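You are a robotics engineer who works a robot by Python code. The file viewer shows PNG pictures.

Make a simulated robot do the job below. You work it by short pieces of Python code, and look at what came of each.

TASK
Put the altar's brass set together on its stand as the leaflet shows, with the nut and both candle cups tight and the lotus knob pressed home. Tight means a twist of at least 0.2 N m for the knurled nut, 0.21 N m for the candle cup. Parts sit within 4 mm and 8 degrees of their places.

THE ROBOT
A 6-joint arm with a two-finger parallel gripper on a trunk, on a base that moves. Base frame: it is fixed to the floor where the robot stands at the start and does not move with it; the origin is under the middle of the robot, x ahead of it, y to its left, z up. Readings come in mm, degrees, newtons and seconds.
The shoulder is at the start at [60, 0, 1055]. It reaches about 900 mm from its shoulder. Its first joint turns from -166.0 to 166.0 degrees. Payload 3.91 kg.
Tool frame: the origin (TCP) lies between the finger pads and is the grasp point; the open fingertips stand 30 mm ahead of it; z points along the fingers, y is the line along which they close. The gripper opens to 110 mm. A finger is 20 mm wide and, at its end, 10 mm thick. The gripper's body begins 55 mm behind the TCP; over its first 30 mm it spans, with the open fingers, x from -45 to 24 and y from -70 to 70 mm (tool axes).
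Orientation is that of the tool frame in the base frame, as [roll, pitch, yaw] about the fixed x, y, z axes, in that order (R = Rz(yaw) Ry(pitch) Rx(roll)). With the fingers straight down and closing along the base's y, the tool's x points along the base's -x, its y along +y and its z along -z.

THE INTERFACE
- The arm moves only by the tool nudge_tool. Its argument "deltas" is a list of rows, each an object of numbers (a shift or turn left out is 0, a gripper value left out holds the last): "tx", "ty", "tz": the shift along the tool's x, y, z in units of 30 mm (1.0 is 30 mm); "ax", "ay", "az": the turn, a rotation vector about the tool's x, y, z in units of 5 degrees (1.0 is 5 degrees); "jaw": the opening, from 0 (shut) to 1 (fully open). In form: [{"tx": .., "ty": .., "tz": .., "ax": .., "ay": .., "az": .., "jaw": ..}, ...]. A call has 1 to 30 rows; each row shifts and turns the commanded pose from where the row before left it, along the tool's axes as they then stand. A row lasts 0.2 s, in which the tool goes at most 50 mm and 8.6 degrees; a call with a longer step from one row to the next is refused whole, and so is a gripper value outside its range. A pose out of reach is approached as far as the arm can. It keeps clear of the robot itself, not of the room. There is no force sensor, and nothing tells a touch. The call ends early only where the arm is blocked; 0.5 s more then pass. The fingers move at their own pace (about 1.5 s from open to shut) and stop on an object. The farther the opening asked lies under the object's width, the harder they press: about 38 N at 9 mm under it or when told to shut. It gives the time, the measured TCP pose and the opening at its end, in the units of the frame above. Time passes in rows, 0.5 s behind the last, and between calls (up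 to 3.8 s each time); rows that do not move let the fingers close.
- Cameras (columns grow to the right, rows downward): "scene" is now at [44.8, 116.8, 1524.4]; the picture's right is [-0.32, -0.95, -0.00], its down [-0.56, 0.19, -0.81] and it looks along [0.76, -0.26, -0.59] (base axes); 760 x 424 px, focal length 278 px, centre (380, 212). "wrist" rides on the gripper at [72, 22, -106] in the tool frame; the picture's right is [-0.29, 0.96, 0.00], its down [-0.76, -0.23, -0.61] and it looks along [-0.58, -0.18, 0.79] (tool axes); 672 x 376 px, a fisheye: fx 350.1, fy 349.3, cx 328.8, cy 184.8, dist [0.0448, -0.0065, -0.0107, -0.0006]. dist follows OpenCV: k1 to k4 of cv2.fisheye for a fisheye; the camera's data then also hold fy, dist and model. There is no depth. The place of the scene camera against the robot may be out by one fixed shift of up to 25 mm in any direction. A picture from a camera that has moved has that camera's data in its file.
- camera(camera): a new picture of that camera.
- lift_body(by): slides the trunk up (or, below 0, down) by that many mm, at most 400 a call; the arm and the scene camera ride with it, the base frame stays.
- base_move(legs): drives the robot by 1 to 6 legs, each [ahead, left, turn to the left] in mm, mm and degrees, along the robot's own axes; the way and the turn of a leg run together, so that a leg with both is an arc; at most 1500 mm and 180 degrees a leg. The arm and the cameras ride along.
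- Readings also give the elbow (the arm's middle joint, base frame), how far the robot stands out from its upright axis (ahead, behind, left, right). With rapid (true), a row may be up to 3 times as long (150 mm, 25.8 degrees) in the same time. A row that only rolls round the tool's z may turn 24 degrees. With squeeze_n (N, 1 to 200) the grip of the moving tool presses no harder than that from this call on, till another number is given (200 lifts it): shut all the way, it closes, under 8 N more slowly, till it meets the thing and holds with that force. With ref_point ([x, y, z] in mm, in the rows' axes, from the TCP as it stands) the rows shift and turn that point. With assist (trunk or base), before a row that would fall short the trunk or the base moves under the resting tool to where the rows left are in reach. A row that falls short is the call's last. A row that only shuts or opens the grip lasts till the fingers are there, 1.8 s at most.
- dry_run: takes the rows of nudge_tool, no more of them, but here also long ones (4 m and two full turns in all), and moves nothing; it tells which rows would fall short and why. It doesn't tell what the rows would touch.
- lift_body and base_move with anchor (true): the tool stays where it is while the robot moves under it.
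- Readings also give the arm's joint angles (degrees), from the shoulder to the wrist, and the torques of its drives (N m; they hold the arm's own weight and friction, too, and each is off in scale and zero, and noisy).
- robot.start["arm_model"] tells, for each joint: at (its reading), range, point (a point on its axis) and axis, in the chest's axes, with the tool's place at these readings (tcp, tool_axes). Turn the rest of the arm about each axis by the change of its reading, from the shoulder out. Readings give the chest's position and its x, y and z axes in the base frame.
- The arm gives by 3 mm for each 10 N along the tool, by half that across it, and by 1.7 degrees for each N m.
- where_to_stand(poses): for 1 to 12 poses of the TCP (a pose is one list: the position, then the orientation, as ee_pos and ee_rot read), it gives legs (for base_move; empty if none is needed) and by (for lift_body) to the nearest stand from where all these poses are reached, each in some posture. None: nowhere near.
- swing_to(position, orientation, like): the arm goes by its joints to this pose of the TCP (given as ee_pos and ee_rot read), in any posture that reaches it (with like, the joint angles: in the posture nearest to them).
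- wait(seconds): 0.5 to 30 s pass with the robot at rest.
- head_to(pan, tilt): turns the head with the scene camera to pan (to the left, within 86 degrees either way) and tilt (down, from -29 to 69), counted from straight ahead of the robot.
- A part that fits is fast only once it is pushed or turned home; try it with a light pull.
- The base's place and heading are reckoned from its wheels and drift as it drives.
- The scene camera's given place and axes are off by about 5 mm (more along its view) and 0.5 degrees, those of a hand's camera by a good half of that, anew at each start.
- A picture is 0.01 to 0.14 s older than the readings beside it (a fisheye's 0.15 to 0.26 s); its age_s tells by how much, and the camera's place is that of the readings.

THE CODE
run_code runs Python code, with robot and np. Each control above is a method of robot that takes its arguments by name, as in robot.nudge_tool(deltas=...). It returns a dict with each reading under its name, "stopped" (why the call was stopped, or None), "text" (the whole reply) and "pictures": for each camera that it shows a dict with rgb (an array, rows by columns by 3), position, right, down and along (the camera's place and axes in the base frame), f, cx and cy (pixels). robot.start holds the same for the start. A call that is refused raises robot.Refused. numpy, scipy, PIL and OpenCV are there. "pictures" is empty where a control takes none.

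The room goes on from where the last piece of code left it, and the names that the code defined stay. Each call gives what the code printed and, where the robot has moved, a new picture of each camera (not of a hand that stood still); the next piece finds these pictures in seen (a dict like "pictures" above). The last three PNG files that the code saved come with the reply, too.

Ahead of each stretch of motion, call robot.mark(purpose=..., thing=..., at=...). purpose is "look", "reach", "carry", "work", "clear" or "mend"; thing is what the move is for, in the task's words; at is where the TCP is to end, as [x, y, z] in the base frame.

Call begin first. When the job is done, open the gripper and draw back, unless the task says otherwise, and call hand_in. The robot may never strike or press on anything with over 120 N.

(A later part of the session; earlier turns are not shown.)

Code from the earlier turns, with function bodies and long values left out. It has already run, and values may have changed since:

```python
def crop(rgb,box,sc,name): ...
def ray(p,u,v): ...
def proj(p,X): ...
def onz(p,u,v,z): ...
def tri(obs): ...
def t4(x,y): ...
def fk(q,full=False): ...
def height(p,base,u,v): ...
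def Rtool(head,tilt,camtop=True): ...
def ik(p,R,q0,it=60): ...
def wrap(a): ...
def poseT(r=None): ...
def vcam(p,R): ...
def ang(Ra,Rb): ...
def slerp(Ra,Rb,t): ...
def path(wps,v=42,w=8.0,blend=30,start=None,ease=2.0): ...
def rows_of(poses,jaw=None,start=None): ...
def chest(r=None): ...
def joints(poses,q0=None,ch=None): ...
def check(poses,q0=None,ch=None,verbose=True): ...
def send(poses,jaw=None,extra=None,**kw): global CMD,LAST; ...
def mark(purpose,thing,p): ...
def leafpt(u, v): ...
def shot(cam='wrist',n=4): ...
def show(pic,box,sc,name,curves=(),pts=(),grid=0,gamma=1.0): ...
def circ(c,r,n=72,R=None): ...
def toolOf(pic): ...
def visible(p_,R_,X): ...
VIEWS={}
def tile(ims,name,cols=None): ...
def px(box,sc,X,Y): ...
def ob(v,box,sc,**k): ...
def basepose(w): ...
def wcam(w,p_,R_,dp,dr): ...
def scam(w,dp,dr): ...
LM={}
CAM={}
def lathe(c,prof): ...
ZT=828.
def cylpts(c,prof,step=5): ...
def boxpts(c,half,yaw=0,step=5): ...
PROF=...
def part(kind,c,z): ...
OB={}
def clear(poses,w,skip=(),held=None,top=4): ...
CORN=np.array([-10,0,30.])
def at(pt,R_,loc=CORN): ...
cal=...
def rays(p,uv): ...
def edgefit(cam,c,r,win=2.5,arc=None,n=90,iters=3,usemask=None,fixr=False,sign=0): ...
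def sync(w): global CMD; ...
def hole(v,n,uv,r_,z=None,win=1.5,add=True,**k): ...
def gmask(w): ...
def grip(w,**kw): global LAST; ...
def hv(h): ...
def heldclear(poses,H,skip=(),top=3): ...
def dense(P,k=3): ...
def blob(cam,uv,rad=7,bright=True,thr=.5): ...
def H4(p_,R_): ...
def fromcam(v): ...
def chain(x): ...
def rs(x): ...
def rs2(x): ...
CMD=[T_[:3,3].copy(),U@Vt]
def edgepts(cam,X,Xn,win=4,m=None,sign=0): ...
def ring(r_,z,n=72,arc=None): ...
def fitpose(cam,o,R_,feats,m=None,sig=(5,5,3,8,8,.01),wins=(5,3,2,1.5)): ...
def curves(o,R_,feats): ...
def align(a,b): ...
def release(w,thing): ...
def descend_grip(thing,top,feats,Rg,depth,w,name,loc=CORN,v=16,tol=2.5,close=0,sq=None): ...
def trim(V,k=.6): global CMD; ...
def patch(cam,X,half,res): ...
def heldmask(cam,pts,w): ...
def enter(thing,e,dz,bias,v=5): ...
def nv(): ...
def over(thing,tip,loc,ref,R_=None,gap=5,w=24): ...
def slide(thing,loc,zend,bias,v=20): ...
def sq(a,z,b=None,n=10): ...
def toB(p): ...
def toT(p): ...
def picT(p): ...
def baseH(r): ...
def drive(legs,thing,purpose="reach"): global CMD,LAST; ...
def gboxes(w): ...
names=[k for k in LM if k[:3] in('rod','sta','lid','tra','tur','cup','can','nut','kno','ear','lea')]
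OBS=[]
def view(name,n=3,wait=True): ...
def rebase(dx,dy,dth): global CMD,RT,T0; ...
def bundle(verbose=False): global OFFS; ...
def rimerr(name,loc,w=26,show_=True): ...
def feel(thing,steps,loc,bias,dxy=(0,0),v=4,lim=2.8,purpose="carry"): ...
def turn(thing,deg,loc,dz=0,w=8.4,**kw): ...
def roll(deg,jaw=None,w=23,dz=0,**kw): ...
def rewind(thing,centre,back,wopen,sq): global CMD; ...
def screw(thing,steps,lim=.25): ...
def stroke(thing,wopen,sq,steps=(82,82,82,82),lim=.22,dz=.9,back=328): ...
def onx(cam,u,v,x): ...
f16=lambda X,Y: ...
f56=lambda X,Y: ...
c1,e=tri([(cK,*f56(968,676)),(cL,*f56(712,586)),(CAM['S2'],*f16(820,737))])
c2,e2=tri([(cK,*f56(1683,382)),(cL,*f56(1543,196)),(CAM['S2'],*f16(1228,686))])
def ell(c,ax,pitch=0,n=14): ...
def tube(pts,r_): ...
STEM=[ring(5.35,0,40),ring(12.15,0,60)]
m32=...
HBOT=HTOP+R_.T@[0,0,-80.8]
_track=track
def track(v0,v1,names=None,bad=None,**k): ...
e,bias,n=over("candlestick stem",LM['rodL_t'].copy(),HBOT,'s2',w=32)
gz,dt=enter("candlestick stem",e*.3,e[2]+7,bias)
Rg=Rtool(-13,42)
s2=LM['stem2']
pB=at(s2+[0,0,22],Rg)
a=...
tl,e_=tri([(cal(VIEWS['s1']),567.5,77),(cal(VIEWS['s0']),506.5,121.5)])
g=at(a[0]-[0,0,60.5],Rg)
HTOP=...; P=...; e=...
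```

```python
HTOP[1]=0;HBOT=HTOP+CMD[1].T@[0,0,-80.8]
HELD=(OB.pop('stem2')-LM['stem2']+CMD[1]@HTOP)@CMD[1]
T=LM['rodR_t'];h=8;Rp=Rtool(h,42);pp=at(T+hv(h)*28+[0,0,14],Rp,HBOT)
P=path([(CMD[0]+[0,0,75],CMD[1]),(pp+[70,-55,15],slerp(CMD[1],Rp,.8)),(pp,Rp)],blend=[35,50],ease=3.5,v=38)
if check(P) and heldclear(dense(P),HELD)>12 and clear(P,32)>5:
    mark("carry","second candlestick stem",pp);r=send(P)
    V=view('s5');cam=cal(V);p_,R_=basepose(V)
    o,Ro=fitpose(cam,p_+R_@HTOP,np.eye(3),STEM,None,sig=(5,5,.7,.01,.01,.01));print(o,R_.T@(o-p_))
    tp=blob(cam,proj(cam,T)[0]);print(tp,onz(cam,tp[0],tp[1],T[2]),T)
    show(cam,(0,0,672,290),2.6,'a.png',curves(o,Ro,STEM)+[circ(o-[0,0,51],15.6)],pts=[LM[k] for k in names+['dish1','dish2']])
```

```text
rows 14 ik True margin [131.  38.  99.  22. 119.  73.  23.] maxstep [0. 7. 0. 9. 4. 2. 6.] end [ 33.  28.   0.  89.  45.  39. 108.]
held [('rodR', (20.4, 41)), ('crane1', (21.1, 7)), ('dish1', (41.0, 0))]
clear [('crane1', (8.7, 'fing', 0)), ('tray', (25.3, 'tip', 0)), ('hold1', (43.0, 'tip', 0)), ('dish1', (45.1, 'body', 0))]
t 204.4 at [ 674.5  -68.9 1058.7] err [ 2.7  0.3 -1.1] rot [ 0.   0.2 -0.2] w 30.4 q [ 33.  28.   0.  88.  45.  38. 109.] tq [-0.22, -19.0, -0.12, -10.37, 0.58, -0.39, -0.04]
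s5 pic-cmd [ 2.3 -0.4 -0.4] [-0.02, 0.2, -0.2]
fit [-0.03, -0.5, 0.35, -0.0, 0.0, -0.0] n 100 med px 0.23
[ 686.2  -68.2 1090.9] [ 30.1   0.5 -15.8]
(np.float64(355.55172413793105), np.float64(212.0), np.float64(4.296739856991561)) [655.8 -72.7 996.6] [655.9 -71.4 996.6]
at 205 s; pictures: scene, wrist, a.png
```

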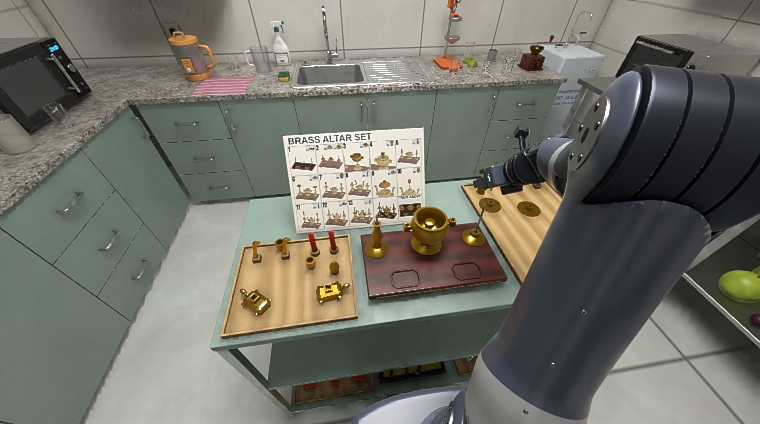

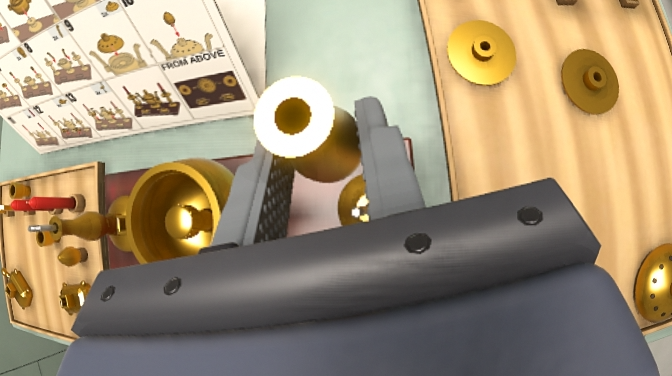

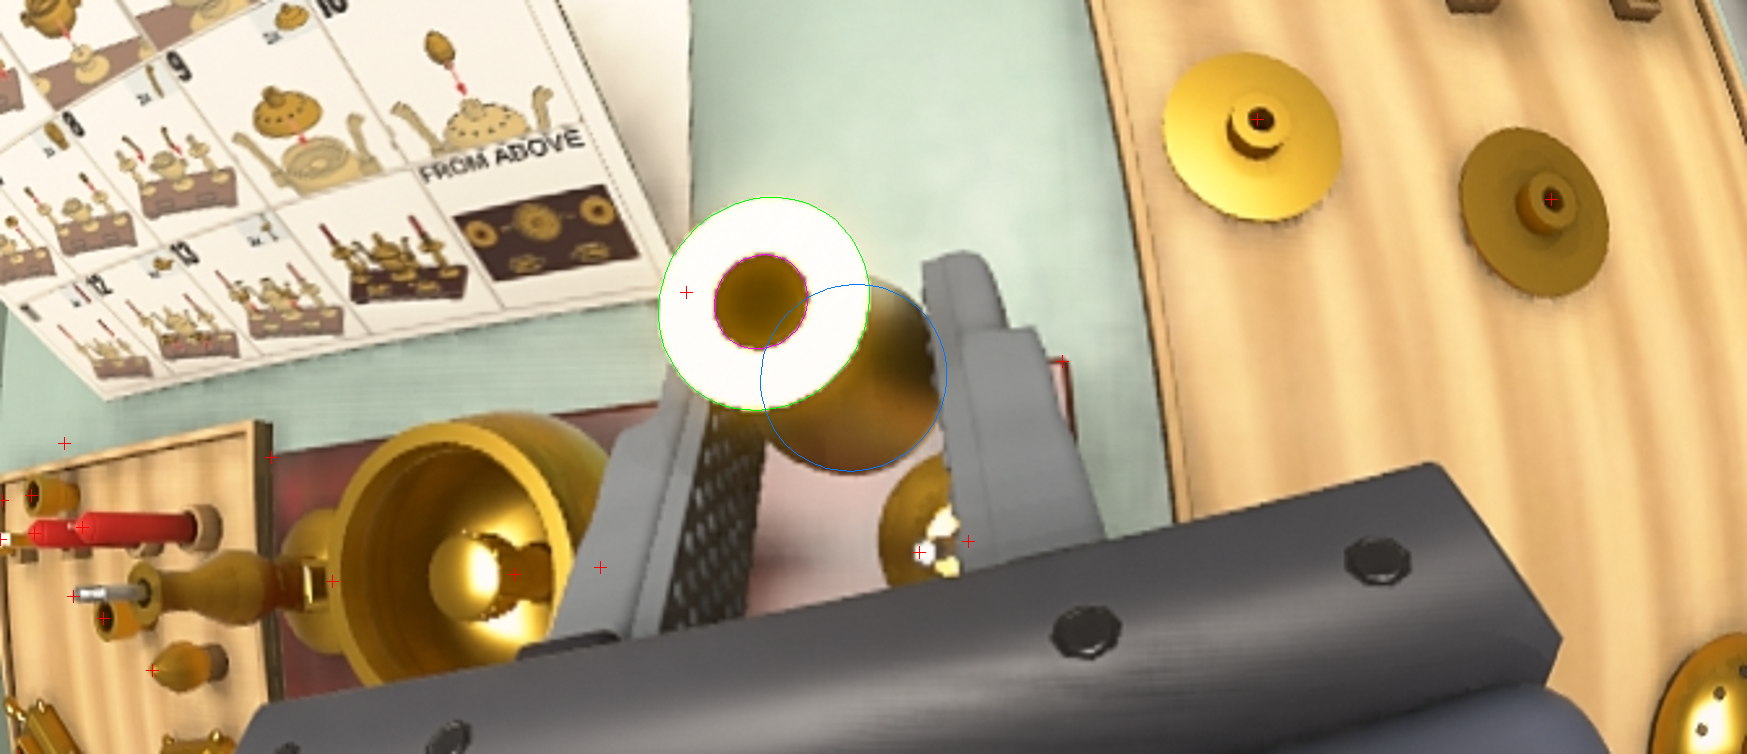

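```python
OBS.append(('s5','rodR_t',tp[0]-.2,tp[1]))
for n in ('dish1','dish2'): hole('s5',n,proj(cam,LM[n])[0],5.4)
a=edgefit(cam,LM['rimC'],40.1,2.5,usemask=m32);print(a);OBS.append(('s5','rimC')+tuple(proj(cam,a[0])[0]))
ob('s5',(0,0),2.6,standBR=(1066,361))
bundle();HTOP=R_.T@(o-p_);HBOT=HTOP+R_.T@[0,0,-80.8];HBOT[1]=-.1
tip=onz(CAM['s5'],tp[0]-.2,tp[1],996.5);print(tip,LM['rodR_t'])
e,bias,n=over("second candlestick stem",tip,HBOT,'s5',w=32)
if np.hypot(*e[:2])<3.5:
    gz,dt=enter("second candlestick stem",e*.55,e[2]+7,bias)
    if gz<3 and dt[3]<3:
        slide("second candlestick stem",HBOT,884.0,bias,v=16)
        V=view(nv());show(cal(V),(200,0,480,230),4,'a.png')
```

```text
s5 dish1 [ 809.3 -203.7  848.3] 5.35 0.09 90
s5 dish2 [ 770.5 -328.6  848.2] 5.27 0.08 90
(array([657.2,  73.5, 962.2]), 39.99, 0.09, 53)
frame [-0.17, -2.02, -0.01] bad []
[655.8 -71.6 996.5] [655.9 -71.5 996.5]
rows 5 ik True margin [128.  90.  99.  59. 115.  76.  64.] maxstep [1. 1. 0. 2. 1. 0. 2.] end [ 36.  26.   0.  93.  49.  39. 102.]
t 206.2 at [ 644.7  -74.4 1051. ] err [ 2.1 -0.7  0. ] rot [ 0.1  0.2 -0.2] w 30.4 q [ 36.  26.   0.  93.  48.  39. 103.] tq [0.14, -18.05, 0.0, -10.04, 0.67, -0.35, -0.04]
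v6 pic-cmd [ 1.7 -1.2  0.9] [0.07, 0.13, -0.37]
tracked [('dish1', [-0.25, 0.25], 0.99), ('dish2', [-0.5, -0.25], 0.99)]
rim (array([656.7,  75.3, 962.5]), 40.09, 0.13, 90)
frame [-0.08, -2.12, 0.01] bad []
by readings [ 0.5 -1.2  6.1] by landmarks [ 0.9 -1.6  5.5]
t 208.0 at [ 643.8  -74.4 1037.8] err [ 1.6 -1.5 -0.6] rot [ 0.   0.2 -0.2] w 30.4 q [ 36.  28.   0.  94.  50.  37. 100.] tq [0.48, -18.92, -0.22, -9.56, 0.66, -0.29, -0.06]
give [-0.5 -0.2 -0.7] dtq [ 0.7  0.1 -0.2  0.5  0.   0.   0. ]
rows 10 ik True margin [128.  78.  99.  54.  91.  78.  73.] maxstep [0. 2. 0. 1. 3. 1. 4.] end [36. 40.  0. 98. 73. 29. 73.]
t 210.4 at [644.8 -72.6 933.1] err [2.6 0.3 0.2] rot [ 0.   0.  -0.4] w 29.2 q [36. 39.  0. 98. 73. 29. 74.] tq [-0.85, -19.29, -0.23, -5.05, 0.34, 0.4, -0.13]
end [656.8 -70.9 884.2] give [0.4 1.6 0.2]
v7 pic-cmd [0.8 0.2 0.2] [0.11, 0.1, -0.37]
at 211 s; pictures: scene, wrist, a.png
```

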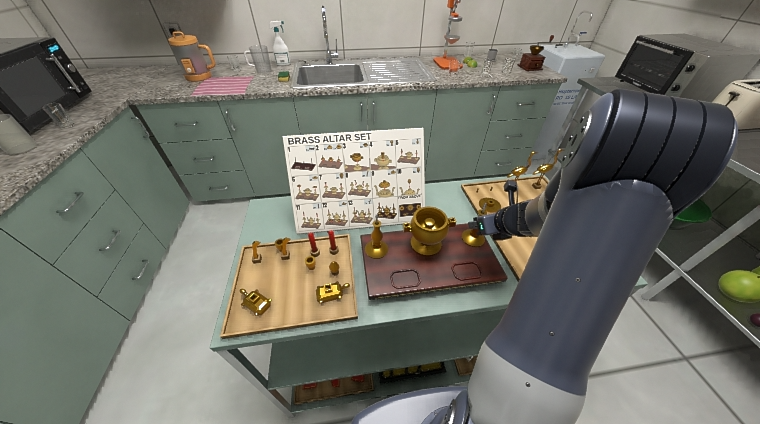

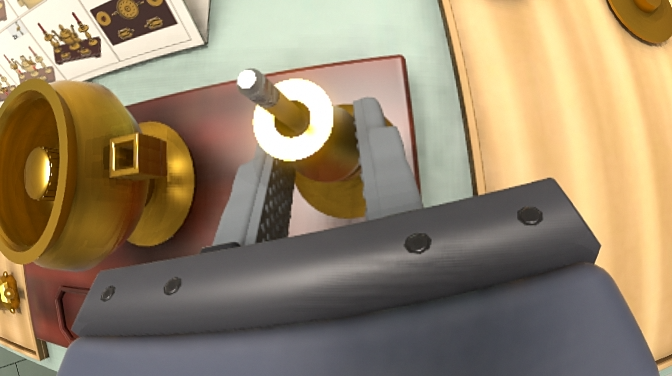

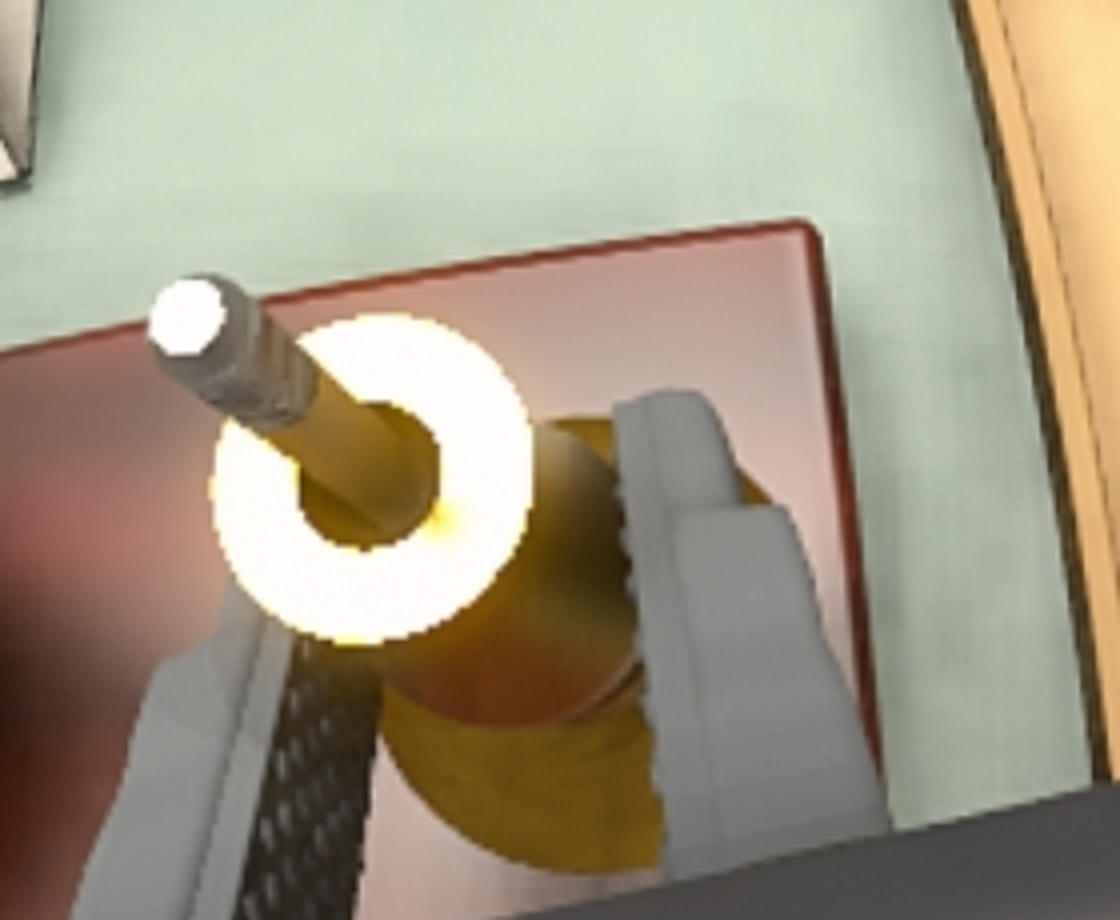

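```python
OB['stemR']=part('stem',LM['rodR_b'],884)
d1=LM['dish1'];d2=LM['dish2']
prd=[(12,848.2),(12,839),(12,836),(37.8,838),(37.8,835)]
tile([show(CAM['K'],(55,195,135,295),9,None,lathe(d1,prd)),show(cal(VIEWS['P']),(490,25,610,155),7,None,lathe(d2,prd))],'a.png')
for v,d_ in (('K',d1),('P',d2),('s5',d1),('s5',d2),('M',d2)):
    c_=CAM[v] if v in CAM else cal(VIEWS[v]);h_=edgefit(c_,d_,5.4,1.5)[0]
    print(v,[(z,(edgefit(c_,[d_[0],d_[1],z],37.8,1.5,usemask=gmask(VIEWS[v]['width']))[0]-h_)[:2].round(1).tolist()) for z in (834,836,838)])
```

```text
K [(834, [0.1, 1.3]), (836, [-0.1, -0.9]), (838, [-0.1, -2.9])]
P [(834, [0.3, -0.4]), (836, [-0.4, 0.4]), (838, [-1.0, 1.3])]
s5 [(834, [0.2, -0.5]), (836, [-0.6, 0.2]), (838, [-1.3, 0.8])]
s5 [(834, [-0.1, 0.2]), (836, [-0.3, 0.6]), (838, [-0.9, 1.8])]
M [(834, [-0.1, 0.2]), (836, [-0.5, 0.6]), (838, [-1.3, 1.6])]
at 211 s; pictures: a.png
```

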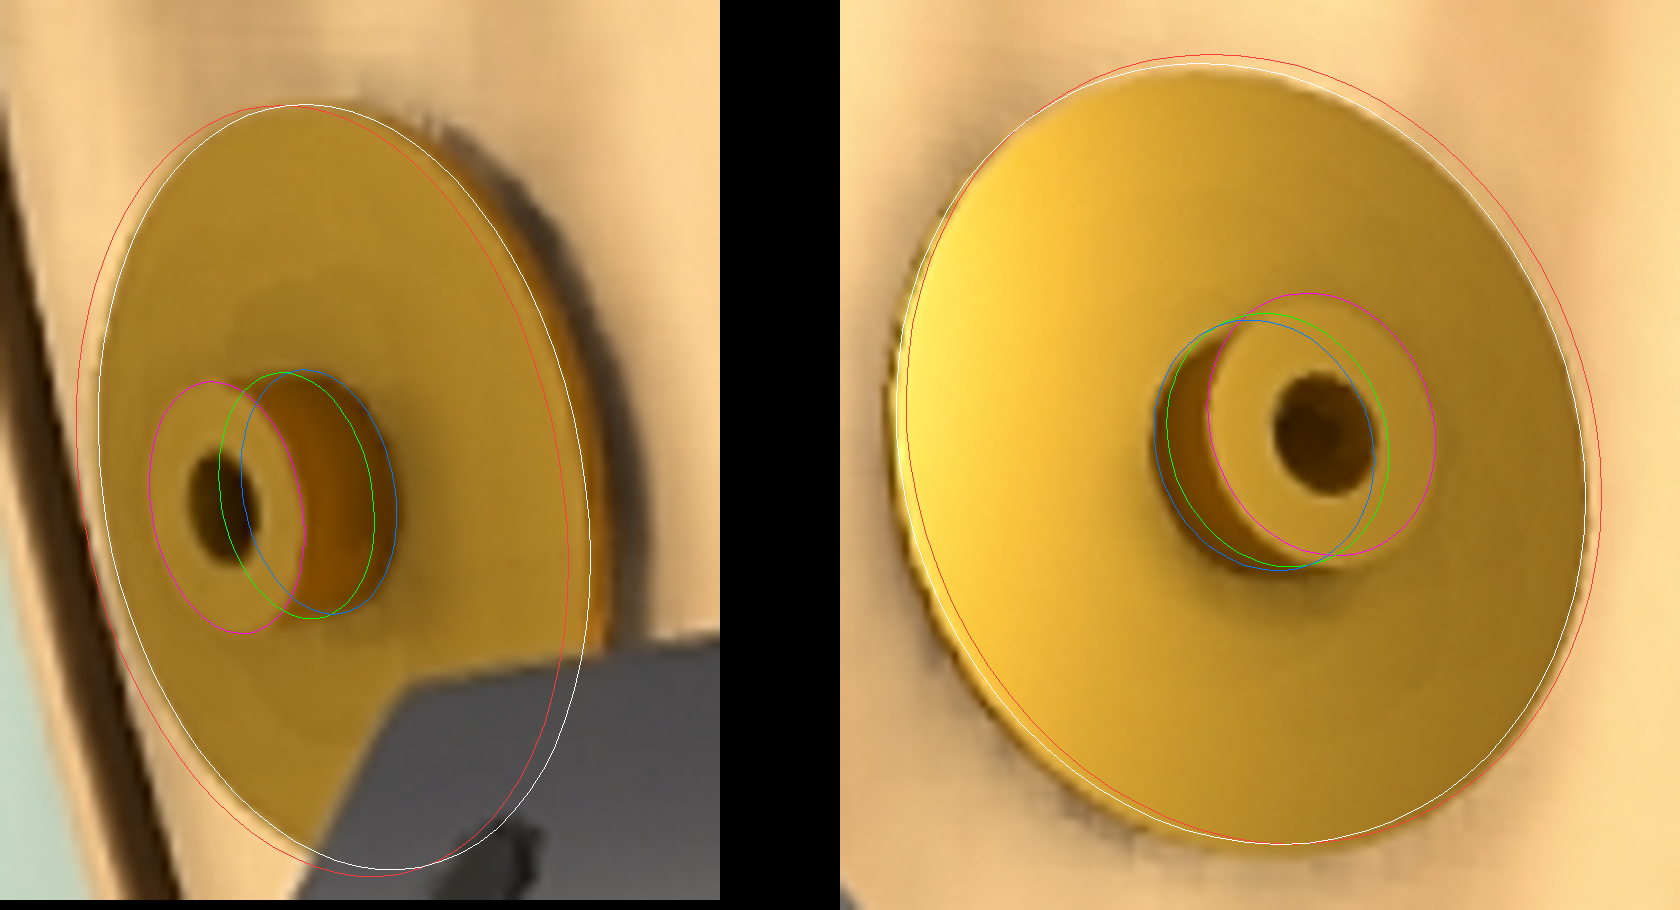

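```python
PROF['dish']=[(12,0),(38,4),(38,7.5),(12,7.5),(12,20.2),(0,20.2)]
for n in ('dish1','dish2'): OB[n]=part('dish',LM[n],ZT)
DISH=[ring(5.35,0,40),ring(12.05,0,60),ring(38,-13.5,100)]
trim(VIEWS['v7'],.5)
Rg=Rtool(2,38);pB=at(d1+[0,0,40],Rg)
P=path([(CMD[0]+[-28,-8,105],CMD[1]),(at([700,-170,1000],Rg),Rg),(pB+[-5,0,30],Rg),(pB,Rg)],blend=[30,50,15],ease=3)
if check(P) and clear(dense(P),48)>5:
    release(48,"second candlestick stem")
    mark("reach","drip dish",pB);r=send(P)
    V=view('d0');cam=cal(V);m48=gmask(48)
    o,Ro=fitpose(cam,d1,np.eye(3),DISH,m48,sig=(5,5,.7,.01,.01,.01),wins=(8,4,2,1.5));print(o,d1)
    show(cam,(0,0,672,290),2.6,'a.png',curves(o,Ro,DISH),pts=[d2])
```

```text
rows 12 ik True margin [124.  54.  99.  47.  92.  72.  51.] maxstep [1. 7. 0. 9. 8. 4. 9.] end [ 36.  64.   0.  49.  35.  41. 120.]
clear [('rodR', (7.9, 'tip', 13)), ('stemR', (8.3, 'tip', 0)), ('footR', (25.5, 'tip', 0)), ('bowl', (33.7, 'fing', 0))]
grip 48.3 None [1.5 1.  0.4] [0.05, -20.15, 0.04, -6.31, 0.42, 0.08, -0.12]
t 215.0 at [ 800.1 -201.   917.6] err [ 1.5  1.7 -0.5] rot [0.2 0.  0.2] w 48.3 q [ 35.  64.   0.  49.  36.  41. 120.] tq [-0.75, -30.02, -0.02, -8.93, 0.37, -0.43, 0.02]
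d0 pic-cmd [1.9 0.8 0.6] [0.13, 0.09, 0.19]
fit [0.53, -0.24, 1.41, 0.0, -0.0, 0.0] n 112 med px 0.21
[ 809.7 -202.6  849.7] [ 809.2 -202.4  848.3]
at 215 s; pictures: scene, wrist, a.png
```

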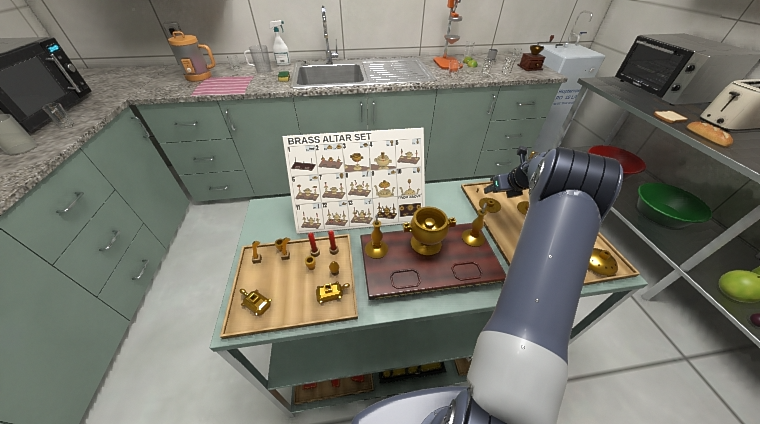

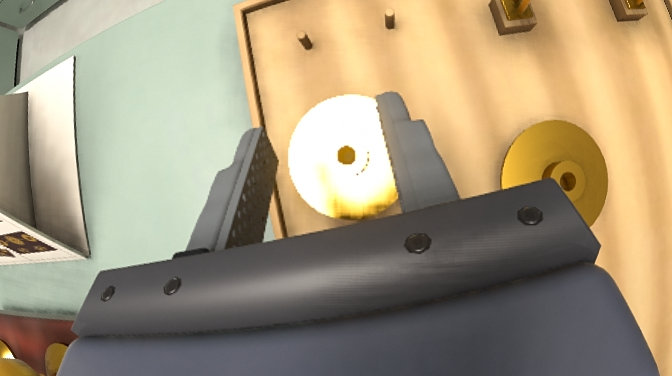

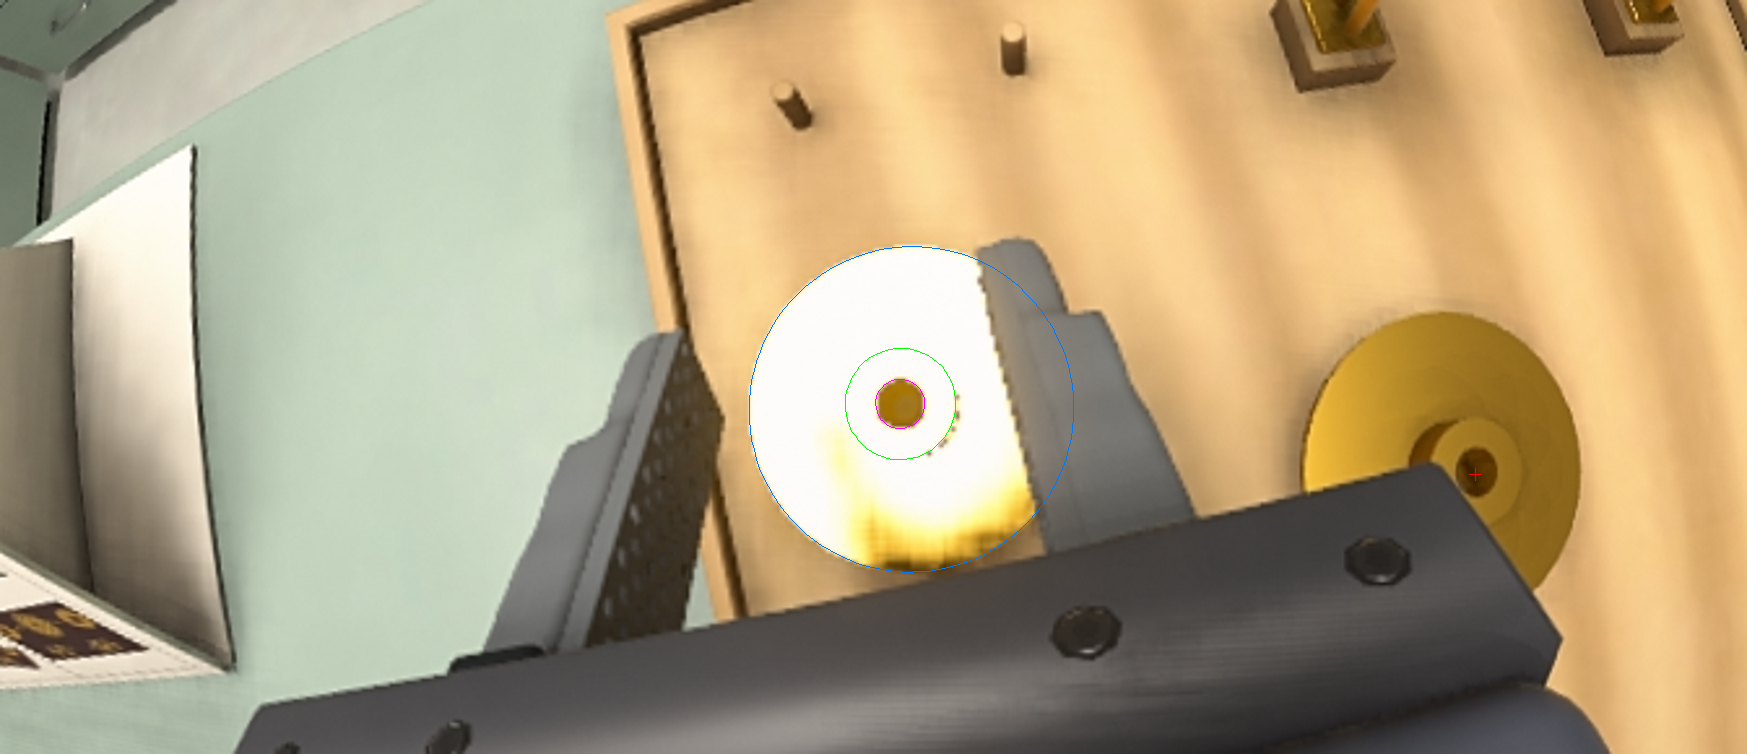

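```python
DISH=[ring(5.25,0,40),ring(38.3,-13.5,100)]
trim(VIEWS['d0'],.6)
HTOP=descend_grip("drip dish",o*[1,1,0]+[0,0,848.4],DISH,Rg,9,48,'d1');print(HTOP)
GONE={'dish1'}
def locate(v,refs,w):
    V=VIEWS[v];p_,R_=basepose(V);bad=heldmask(cal(V),HELD@R_.T+p_,w) if HELD is not None else gmask(w)
    for rf in refs:
        have={o_[1] for o_ in OBS if o_[0]==v};ns=[o_[1] for o_ in OBS if o_[0]==rf and o_[1] not in GONE|have|{'rimC'}]
        if ns: _track(rf,v,ns,bad)
    if 'rimC' not in GONE:
        try:
            c_=cal(V);a=edgefit(c_,LM['rimC'],40.1,2.5,usemask=bad)
            if a[3]>35 and a[2]<.2 and abs(a[1]-40.1)<.5: OBS.append((v,'rimC')+tuple(proj(c_,a[0])[0]));print('rim',a)
        except Exception: pass
    if any(o_[0]==v for o_ in OBS): bundle();return fromcam(v)
    return p_,R_
if HTOP is not None:
    HTOP[1]=0;HBOT=HTOP+CMD[1].T@[0,0,-20.2];HELD=(OB.pop('dish1')-LM['dish1']+CMD[1]@HTOP)@CMD[1]
    T=LM['rodR_t'];Rp=Rtool(8,38);pp=at(T+[0,0,7],Rp,HBOT)-[.8,-.3,0]
    P=path([(CMD[0]+[-10,0,150],CMD[1]),(pp+[25,-25,20],Rp),(pp+[0,0,8],Rp),(pp,Rp)],blend=[70,20,5],ease=3.5,v=38)
    if check(P) and heldclear(dense(P),HELD,skip=('rodR',))>12 and clear(P,24)>5 and heldclear(dense(P),HELD)>6:
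        mark("carry","drip dish",pp);r=send(P)
        V=view('d2');p_,R_=locate('d2',['v6','s5'],24);cam=CAM['d2']
        o,Ro=fitpose(cam,p_+R_@HTOP,np.eye(3),DISH,gmask(24),sig=(5,5,.7,3,3,.01));print(o,Ro[:,2].round(3).tolist(),R_.T@(o-p_),'err',o-[0,0,20.2]-T,'bias',p_-CMD[0])
        show(cam,(0,0,672,290),2.6,'a.png',curves(o,Ro,DISH)+[circ(T,2.1)],pts=[LM[k] for k in names+['dish2']])
```

```text
rows 6 ik True margin [128.  49.  99.  47. 125.  74.  52.] maxstep [0. 1. 0. 0. 1. 1. 1.] end [ 36.  69.   0.  49.  39.  37. 116.]
t 217.0 at [ 800.2 -205.5  869.6] err [ 1.1 -2.5  0.4] rot [0.2 0.  0.2] w 48.3 q [ 36.  69.   0.  48.  39.  38. 116.] tq [0.25, -29.93, -0.29, -9.18, 0.36, -0.32, 0.0]
d1 pic-cmd [-1.2 -3.7  1.3] [0.16, 0.15, 0.24]
fit [-0.31, -0.48, 0.37, 0.0, -0.0, -0.0] n 79 med px 0.17
part minus grip point [-0.2  2.5  8.5]
NOT CLOSED
None
at 218 s; pictures: scene, wrist, g.png
```

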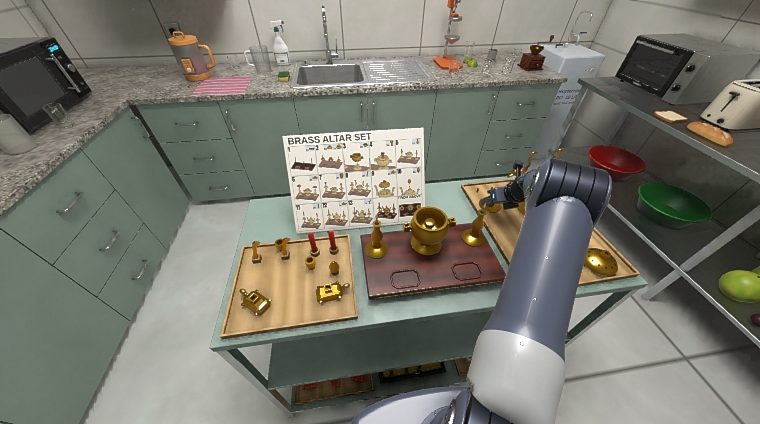

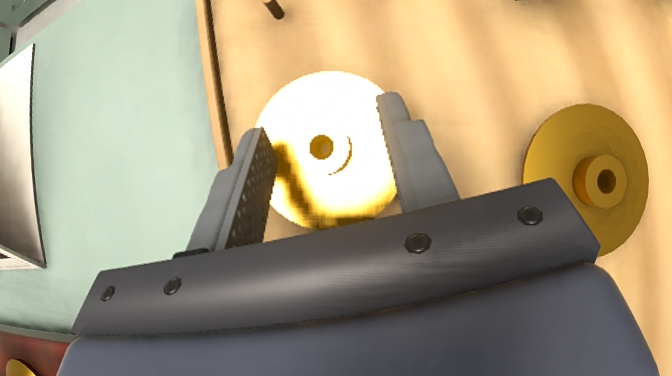

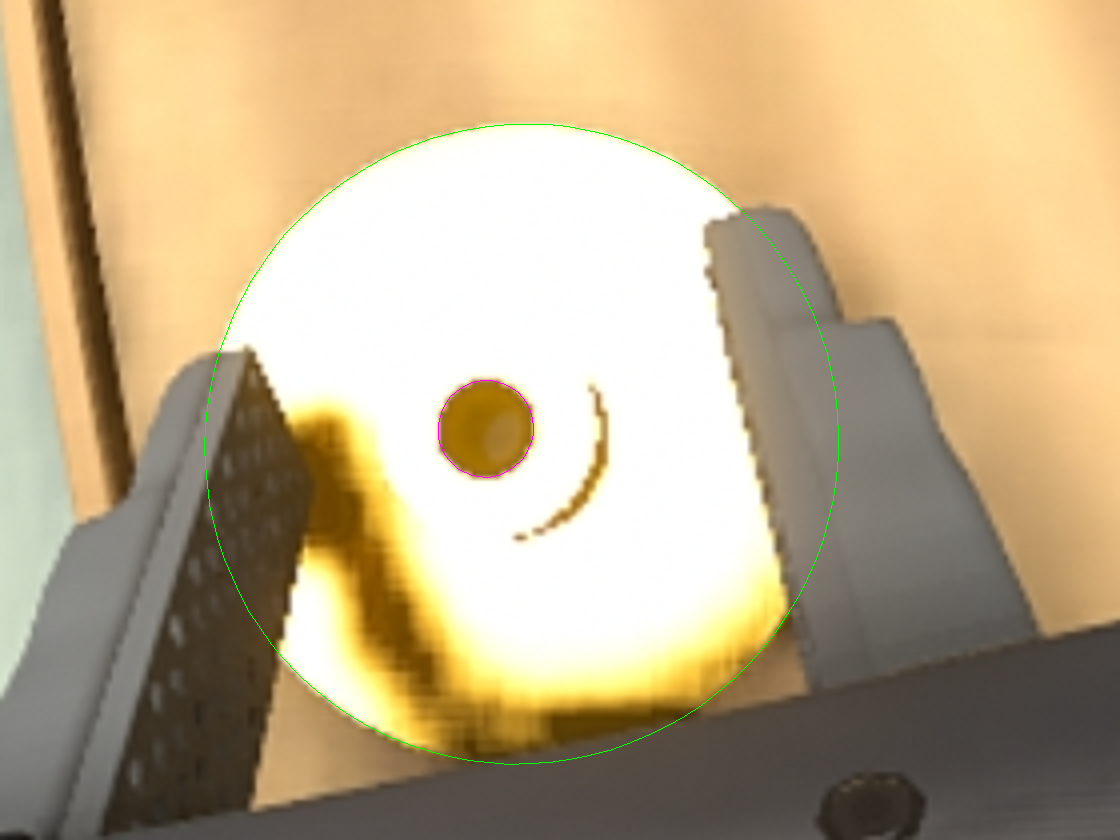

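```python
V=VIEWS['d1'];p_,R_=basepose(V);o,Ro=fitpose(cal(V),LM['dish1'],np.eye(3),DISH,m48,sig=(5,5,1,.01,.01,.01));HTOP=R_.T@(o-p_)
grip(0);trim(V,.4)
HTOP[1]=0;HBOT=HTOP+CMD[1].T@[0,0,-20.2];HELD=(OB.pop('dish1')-LM['dish1']+CMD[1]@HTOP)@CMD[1]
T=LM['rodR_t'];Rp=Rtool(8,38);pp=at(T+[0,0,7],Rp,HBOT)-[.8,.5,0]
P=path([(CMD[0]+[-10,0,150],CMD[1]),(pp+[25,-25,20],Rp),(pp+[0,0,8],Rp),(pp,Rp)],blend=[70,20,5],ease=3.5,v=38)
if check(P) and heldclear(dense(P),HELD,skip=('rodR',))>12 and clear(P,24)>5 and heldclear(dense(P),HELD)>6:
    mark("carry","drip dish",pp);r=send(P)
    V=view('d2');p_,R_=locate('d2',['v6','s5'],24);cam=CAM['d2']
    o,Ro=fitpose(cam,p_+R_@HTOP,np.eye(3),DISH,gmask(24),sig=(5,5,.7,3,3,.01));print(o,Ro[:,2].round(3).tolist(),R_.T@(o-p_),'err',o-[0,0,20.2]-T,'bias',p_-CMD[0])
    show(cam,(0,0,672,290),2.6,'a.png',curves(o,Ro,DISH)+[circ(T,2.1)],pts=[LM[k] for k in names+['dish2']])
```

```text
fit [0.23, -0.71, 0.47, 0.0, -0.0, 0.0] n 79 med px 0.17
grip 23.3 None [ 0.8 -2.3  0.5] [-0.42, -29.75, -0.05, -8.78, 0.33, -0.18, 0.01]
rows 13 ik True margin [128.  49.  99.  46. 123.  68.  48.] maxstep [0. 6. 0. 8. 2. 3. 3.] end [ 35.  27.   0.  91.  41.  40. 109.]
held [('stemR', (38.5, 38)), ('dish2', (53.7, 2)), ('crane1', (68.8, 9))]
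clear [('tray', (16.8, 'tip', 0)), ('rodR', (19.8, 'tip', 12)), ('stand', (45.0, 'body', 0)), ('stemR', (50.3, 'tip', 12))]
held [('rodR', (9.5, 38)), ('stemR', (38.5, 38)), ('dish2', (53.7, 2))]
t 221.8 at [ 644.7  -73.  1044.2] err [ 0.1  0.4 -0.9] rot [-0.2  0.1 -0.2] w 23.3 q [ 35.  27.   0.  91.  41.  39. 110.] tq [0.08, -18.11, -0.04, -9.82, 0.55, -0.35, -0.07]
d2 pic-cmd [-0.6 -0.1  0. ] [-0.28, 0.16, -0.25]
tracked [('dish2', [-0.75, -0.25], 0.99)]
tracked []
rim (array([657. ,  74.2, 962.7]), 39.84, 0.15, 90)
frame [-0.04, -2.13, 0.04] bad []
fit [0.13, 0.02, 0.06, -0.19, -0.15, -0.0] n 93 med px 0.2
[ 655.1  -72.  1023.2] [-0.003, 0.003, 1.0] [-4.7 -0.  23.3] err [-0.7 -0.5  6.4] bias [-0.1  0.1 -0.6]
at 222 s; pictures: scene, wrist, a.png
```

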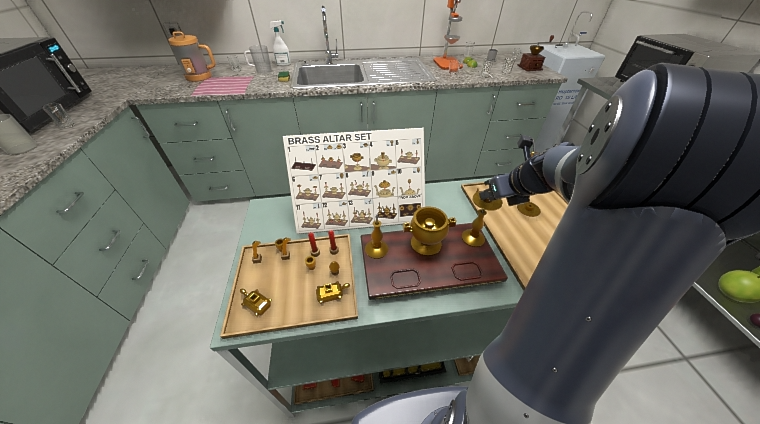

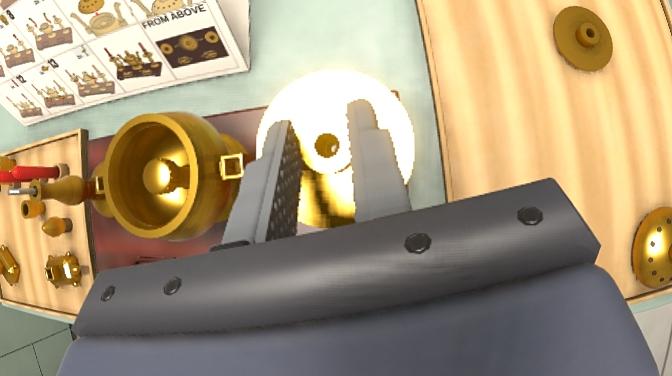

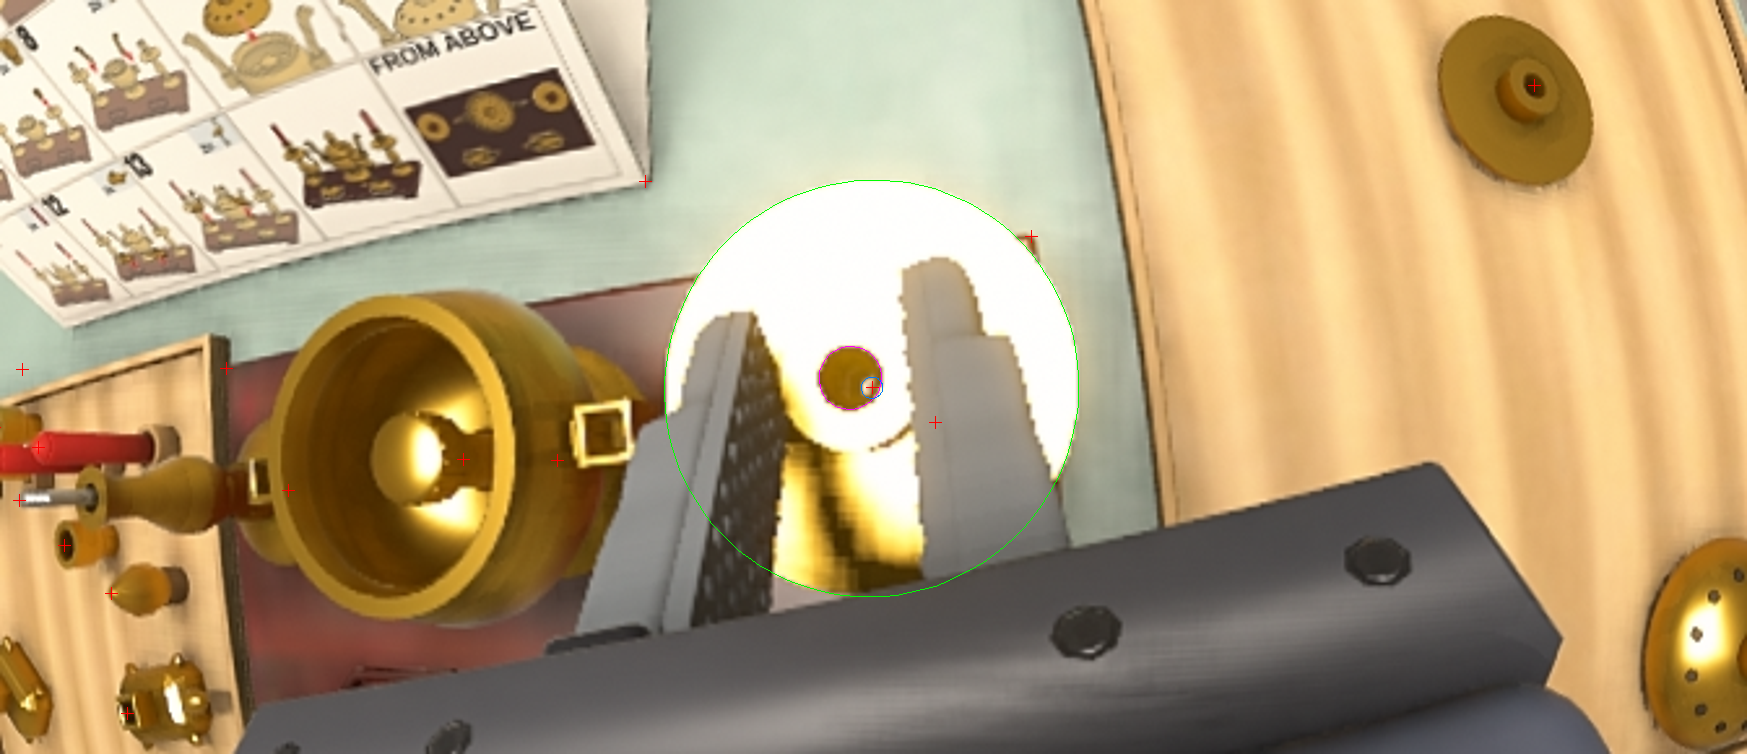

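```python
HTOP=R_.T@(o-p_);HBOT=HTOP+R_.T@[0,0,-20.2];e=o-[0,0,20.2]-T;bias=p_-CMD[0]
gz,dt=enter("drip dish",e*.6,e[2]+7,bias,v=6)
if gz<3 and dt[3]<3:
    slide("drip dish",HBOT,964.6,bias,v=10)
    show(cal(view(nv())),(200,0,480,230),3.5,'b.png')
    OB['dishR']=part('dish',LM['rodR_b'],964.8)
    Rg=Rtool(-4,38);pB=at(d2+[0,0,40],Rg)
    P=path([(CMD[0]+[-5,0,48],CMD[1]),(at([690,-215,1010],Rg),Rg),(pB+[-8,5,35],Rg),(pB,Rg)],blend=[20,50,18],ease=3)
    if check(P) and clear(dense(P),48,skip=('dishR',))>5:
        release(48,"drip dish");HELD=None
        mark("reach","second drip dish",pB);r=send(P)
        V=view('d3');cam=cal(V)
        o,Ro=fitpose(cam,d2,np.eye(3),DISH,m48,sig=(5,5,.7,.01,.01,.01),wins=(8,4,2,1.5));print(o,d2)
        show(cam,(0,0,672,290),2.6,'a.png',curves(o,Ro,DISH),pts=[c1,c2])
```

```text
t 223.4 at [ 645.   -73.3 1030.7] err [-0.2 -0.1 -0.9] rot [-0.2  0.1 -0.2] w 23.3 q [ 35.  28.   0.  92.  43.  38. 107.] tq [-0.59, -18.62, 0.01, -9.25, 0.53, -0.35, 0.0]
give [-0.  -0.2 -0.3] dtq [-0.5 -0.3  0.   0.7 -0.   0.   0. ]
rows 6 ik True margin [129.  87.  99.  58. 117.  77.  65.] maxstep [0. 1. 0. 0. 1. 1. 1.] end [ 35.  31.   0.  94.  47.  35. 102.]
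t 225.1 at [ 644.9  -72.9 1004.9] err [-0.3  0.3 -1.8] rot [-0.1 -0.1 -0.2] w 23.3 q [ 35.  31.   0.  94.  47.  35. 102.] tq [0.26, -18.71, -0.06, -8.13, 0.15, -0.13, -0.08]
end [655.6 -71.5 963.4] give [-0.2  0.1 -1.2]
v8 pic-cmd [-1.3  0.1 -0.9] [-0.19, -0.07, -0.09]
rows 12 ik True margin [118.  45.  99.  30. 118.  64.  49.] maxstep [ 2.  7.  0. 10.  3.  3.  4.] end [ 45.  73.   0.  32.  32.  50. 123.]
clear [('stemR', (18.5, 'tip', 0)), ('rodR', (18.6, 'tip', 6)), ('dish2', (41.8, 'tip', 35)), ('bowl', (51.1, 'tip', 0))]
grip 48.2 None [-1.3  0.8 -0.3] [-0.3, -18.34, -0.31, -8.13, 0.44, -0.18, -0.07]
t 229.7 at [ 759.7 -327.8  917.7] err [-0.3 -1.1 -0.3] rot [-0.3 -0.1 -0. ] w 48.2 q [ 45.  72.   0.  32.  32.  50. 123.] tq [-0.5, -31.54, -0.23, -9.76, 0.42, -0.42, -0.01]
d3 pic-cmd [ 0.3 -1.4  0.3] [-0.16, 0.08, 0.04]
fit [-0.23, -0.07, 0.82, 0.0, -0.0, 0.0] n 95 med px 0.22
[ 770.3 -327.5  849.1] [ 770.5 -327.5  848.2]
at 230 s; pictures: scene, wrist, b.png, a.png
```

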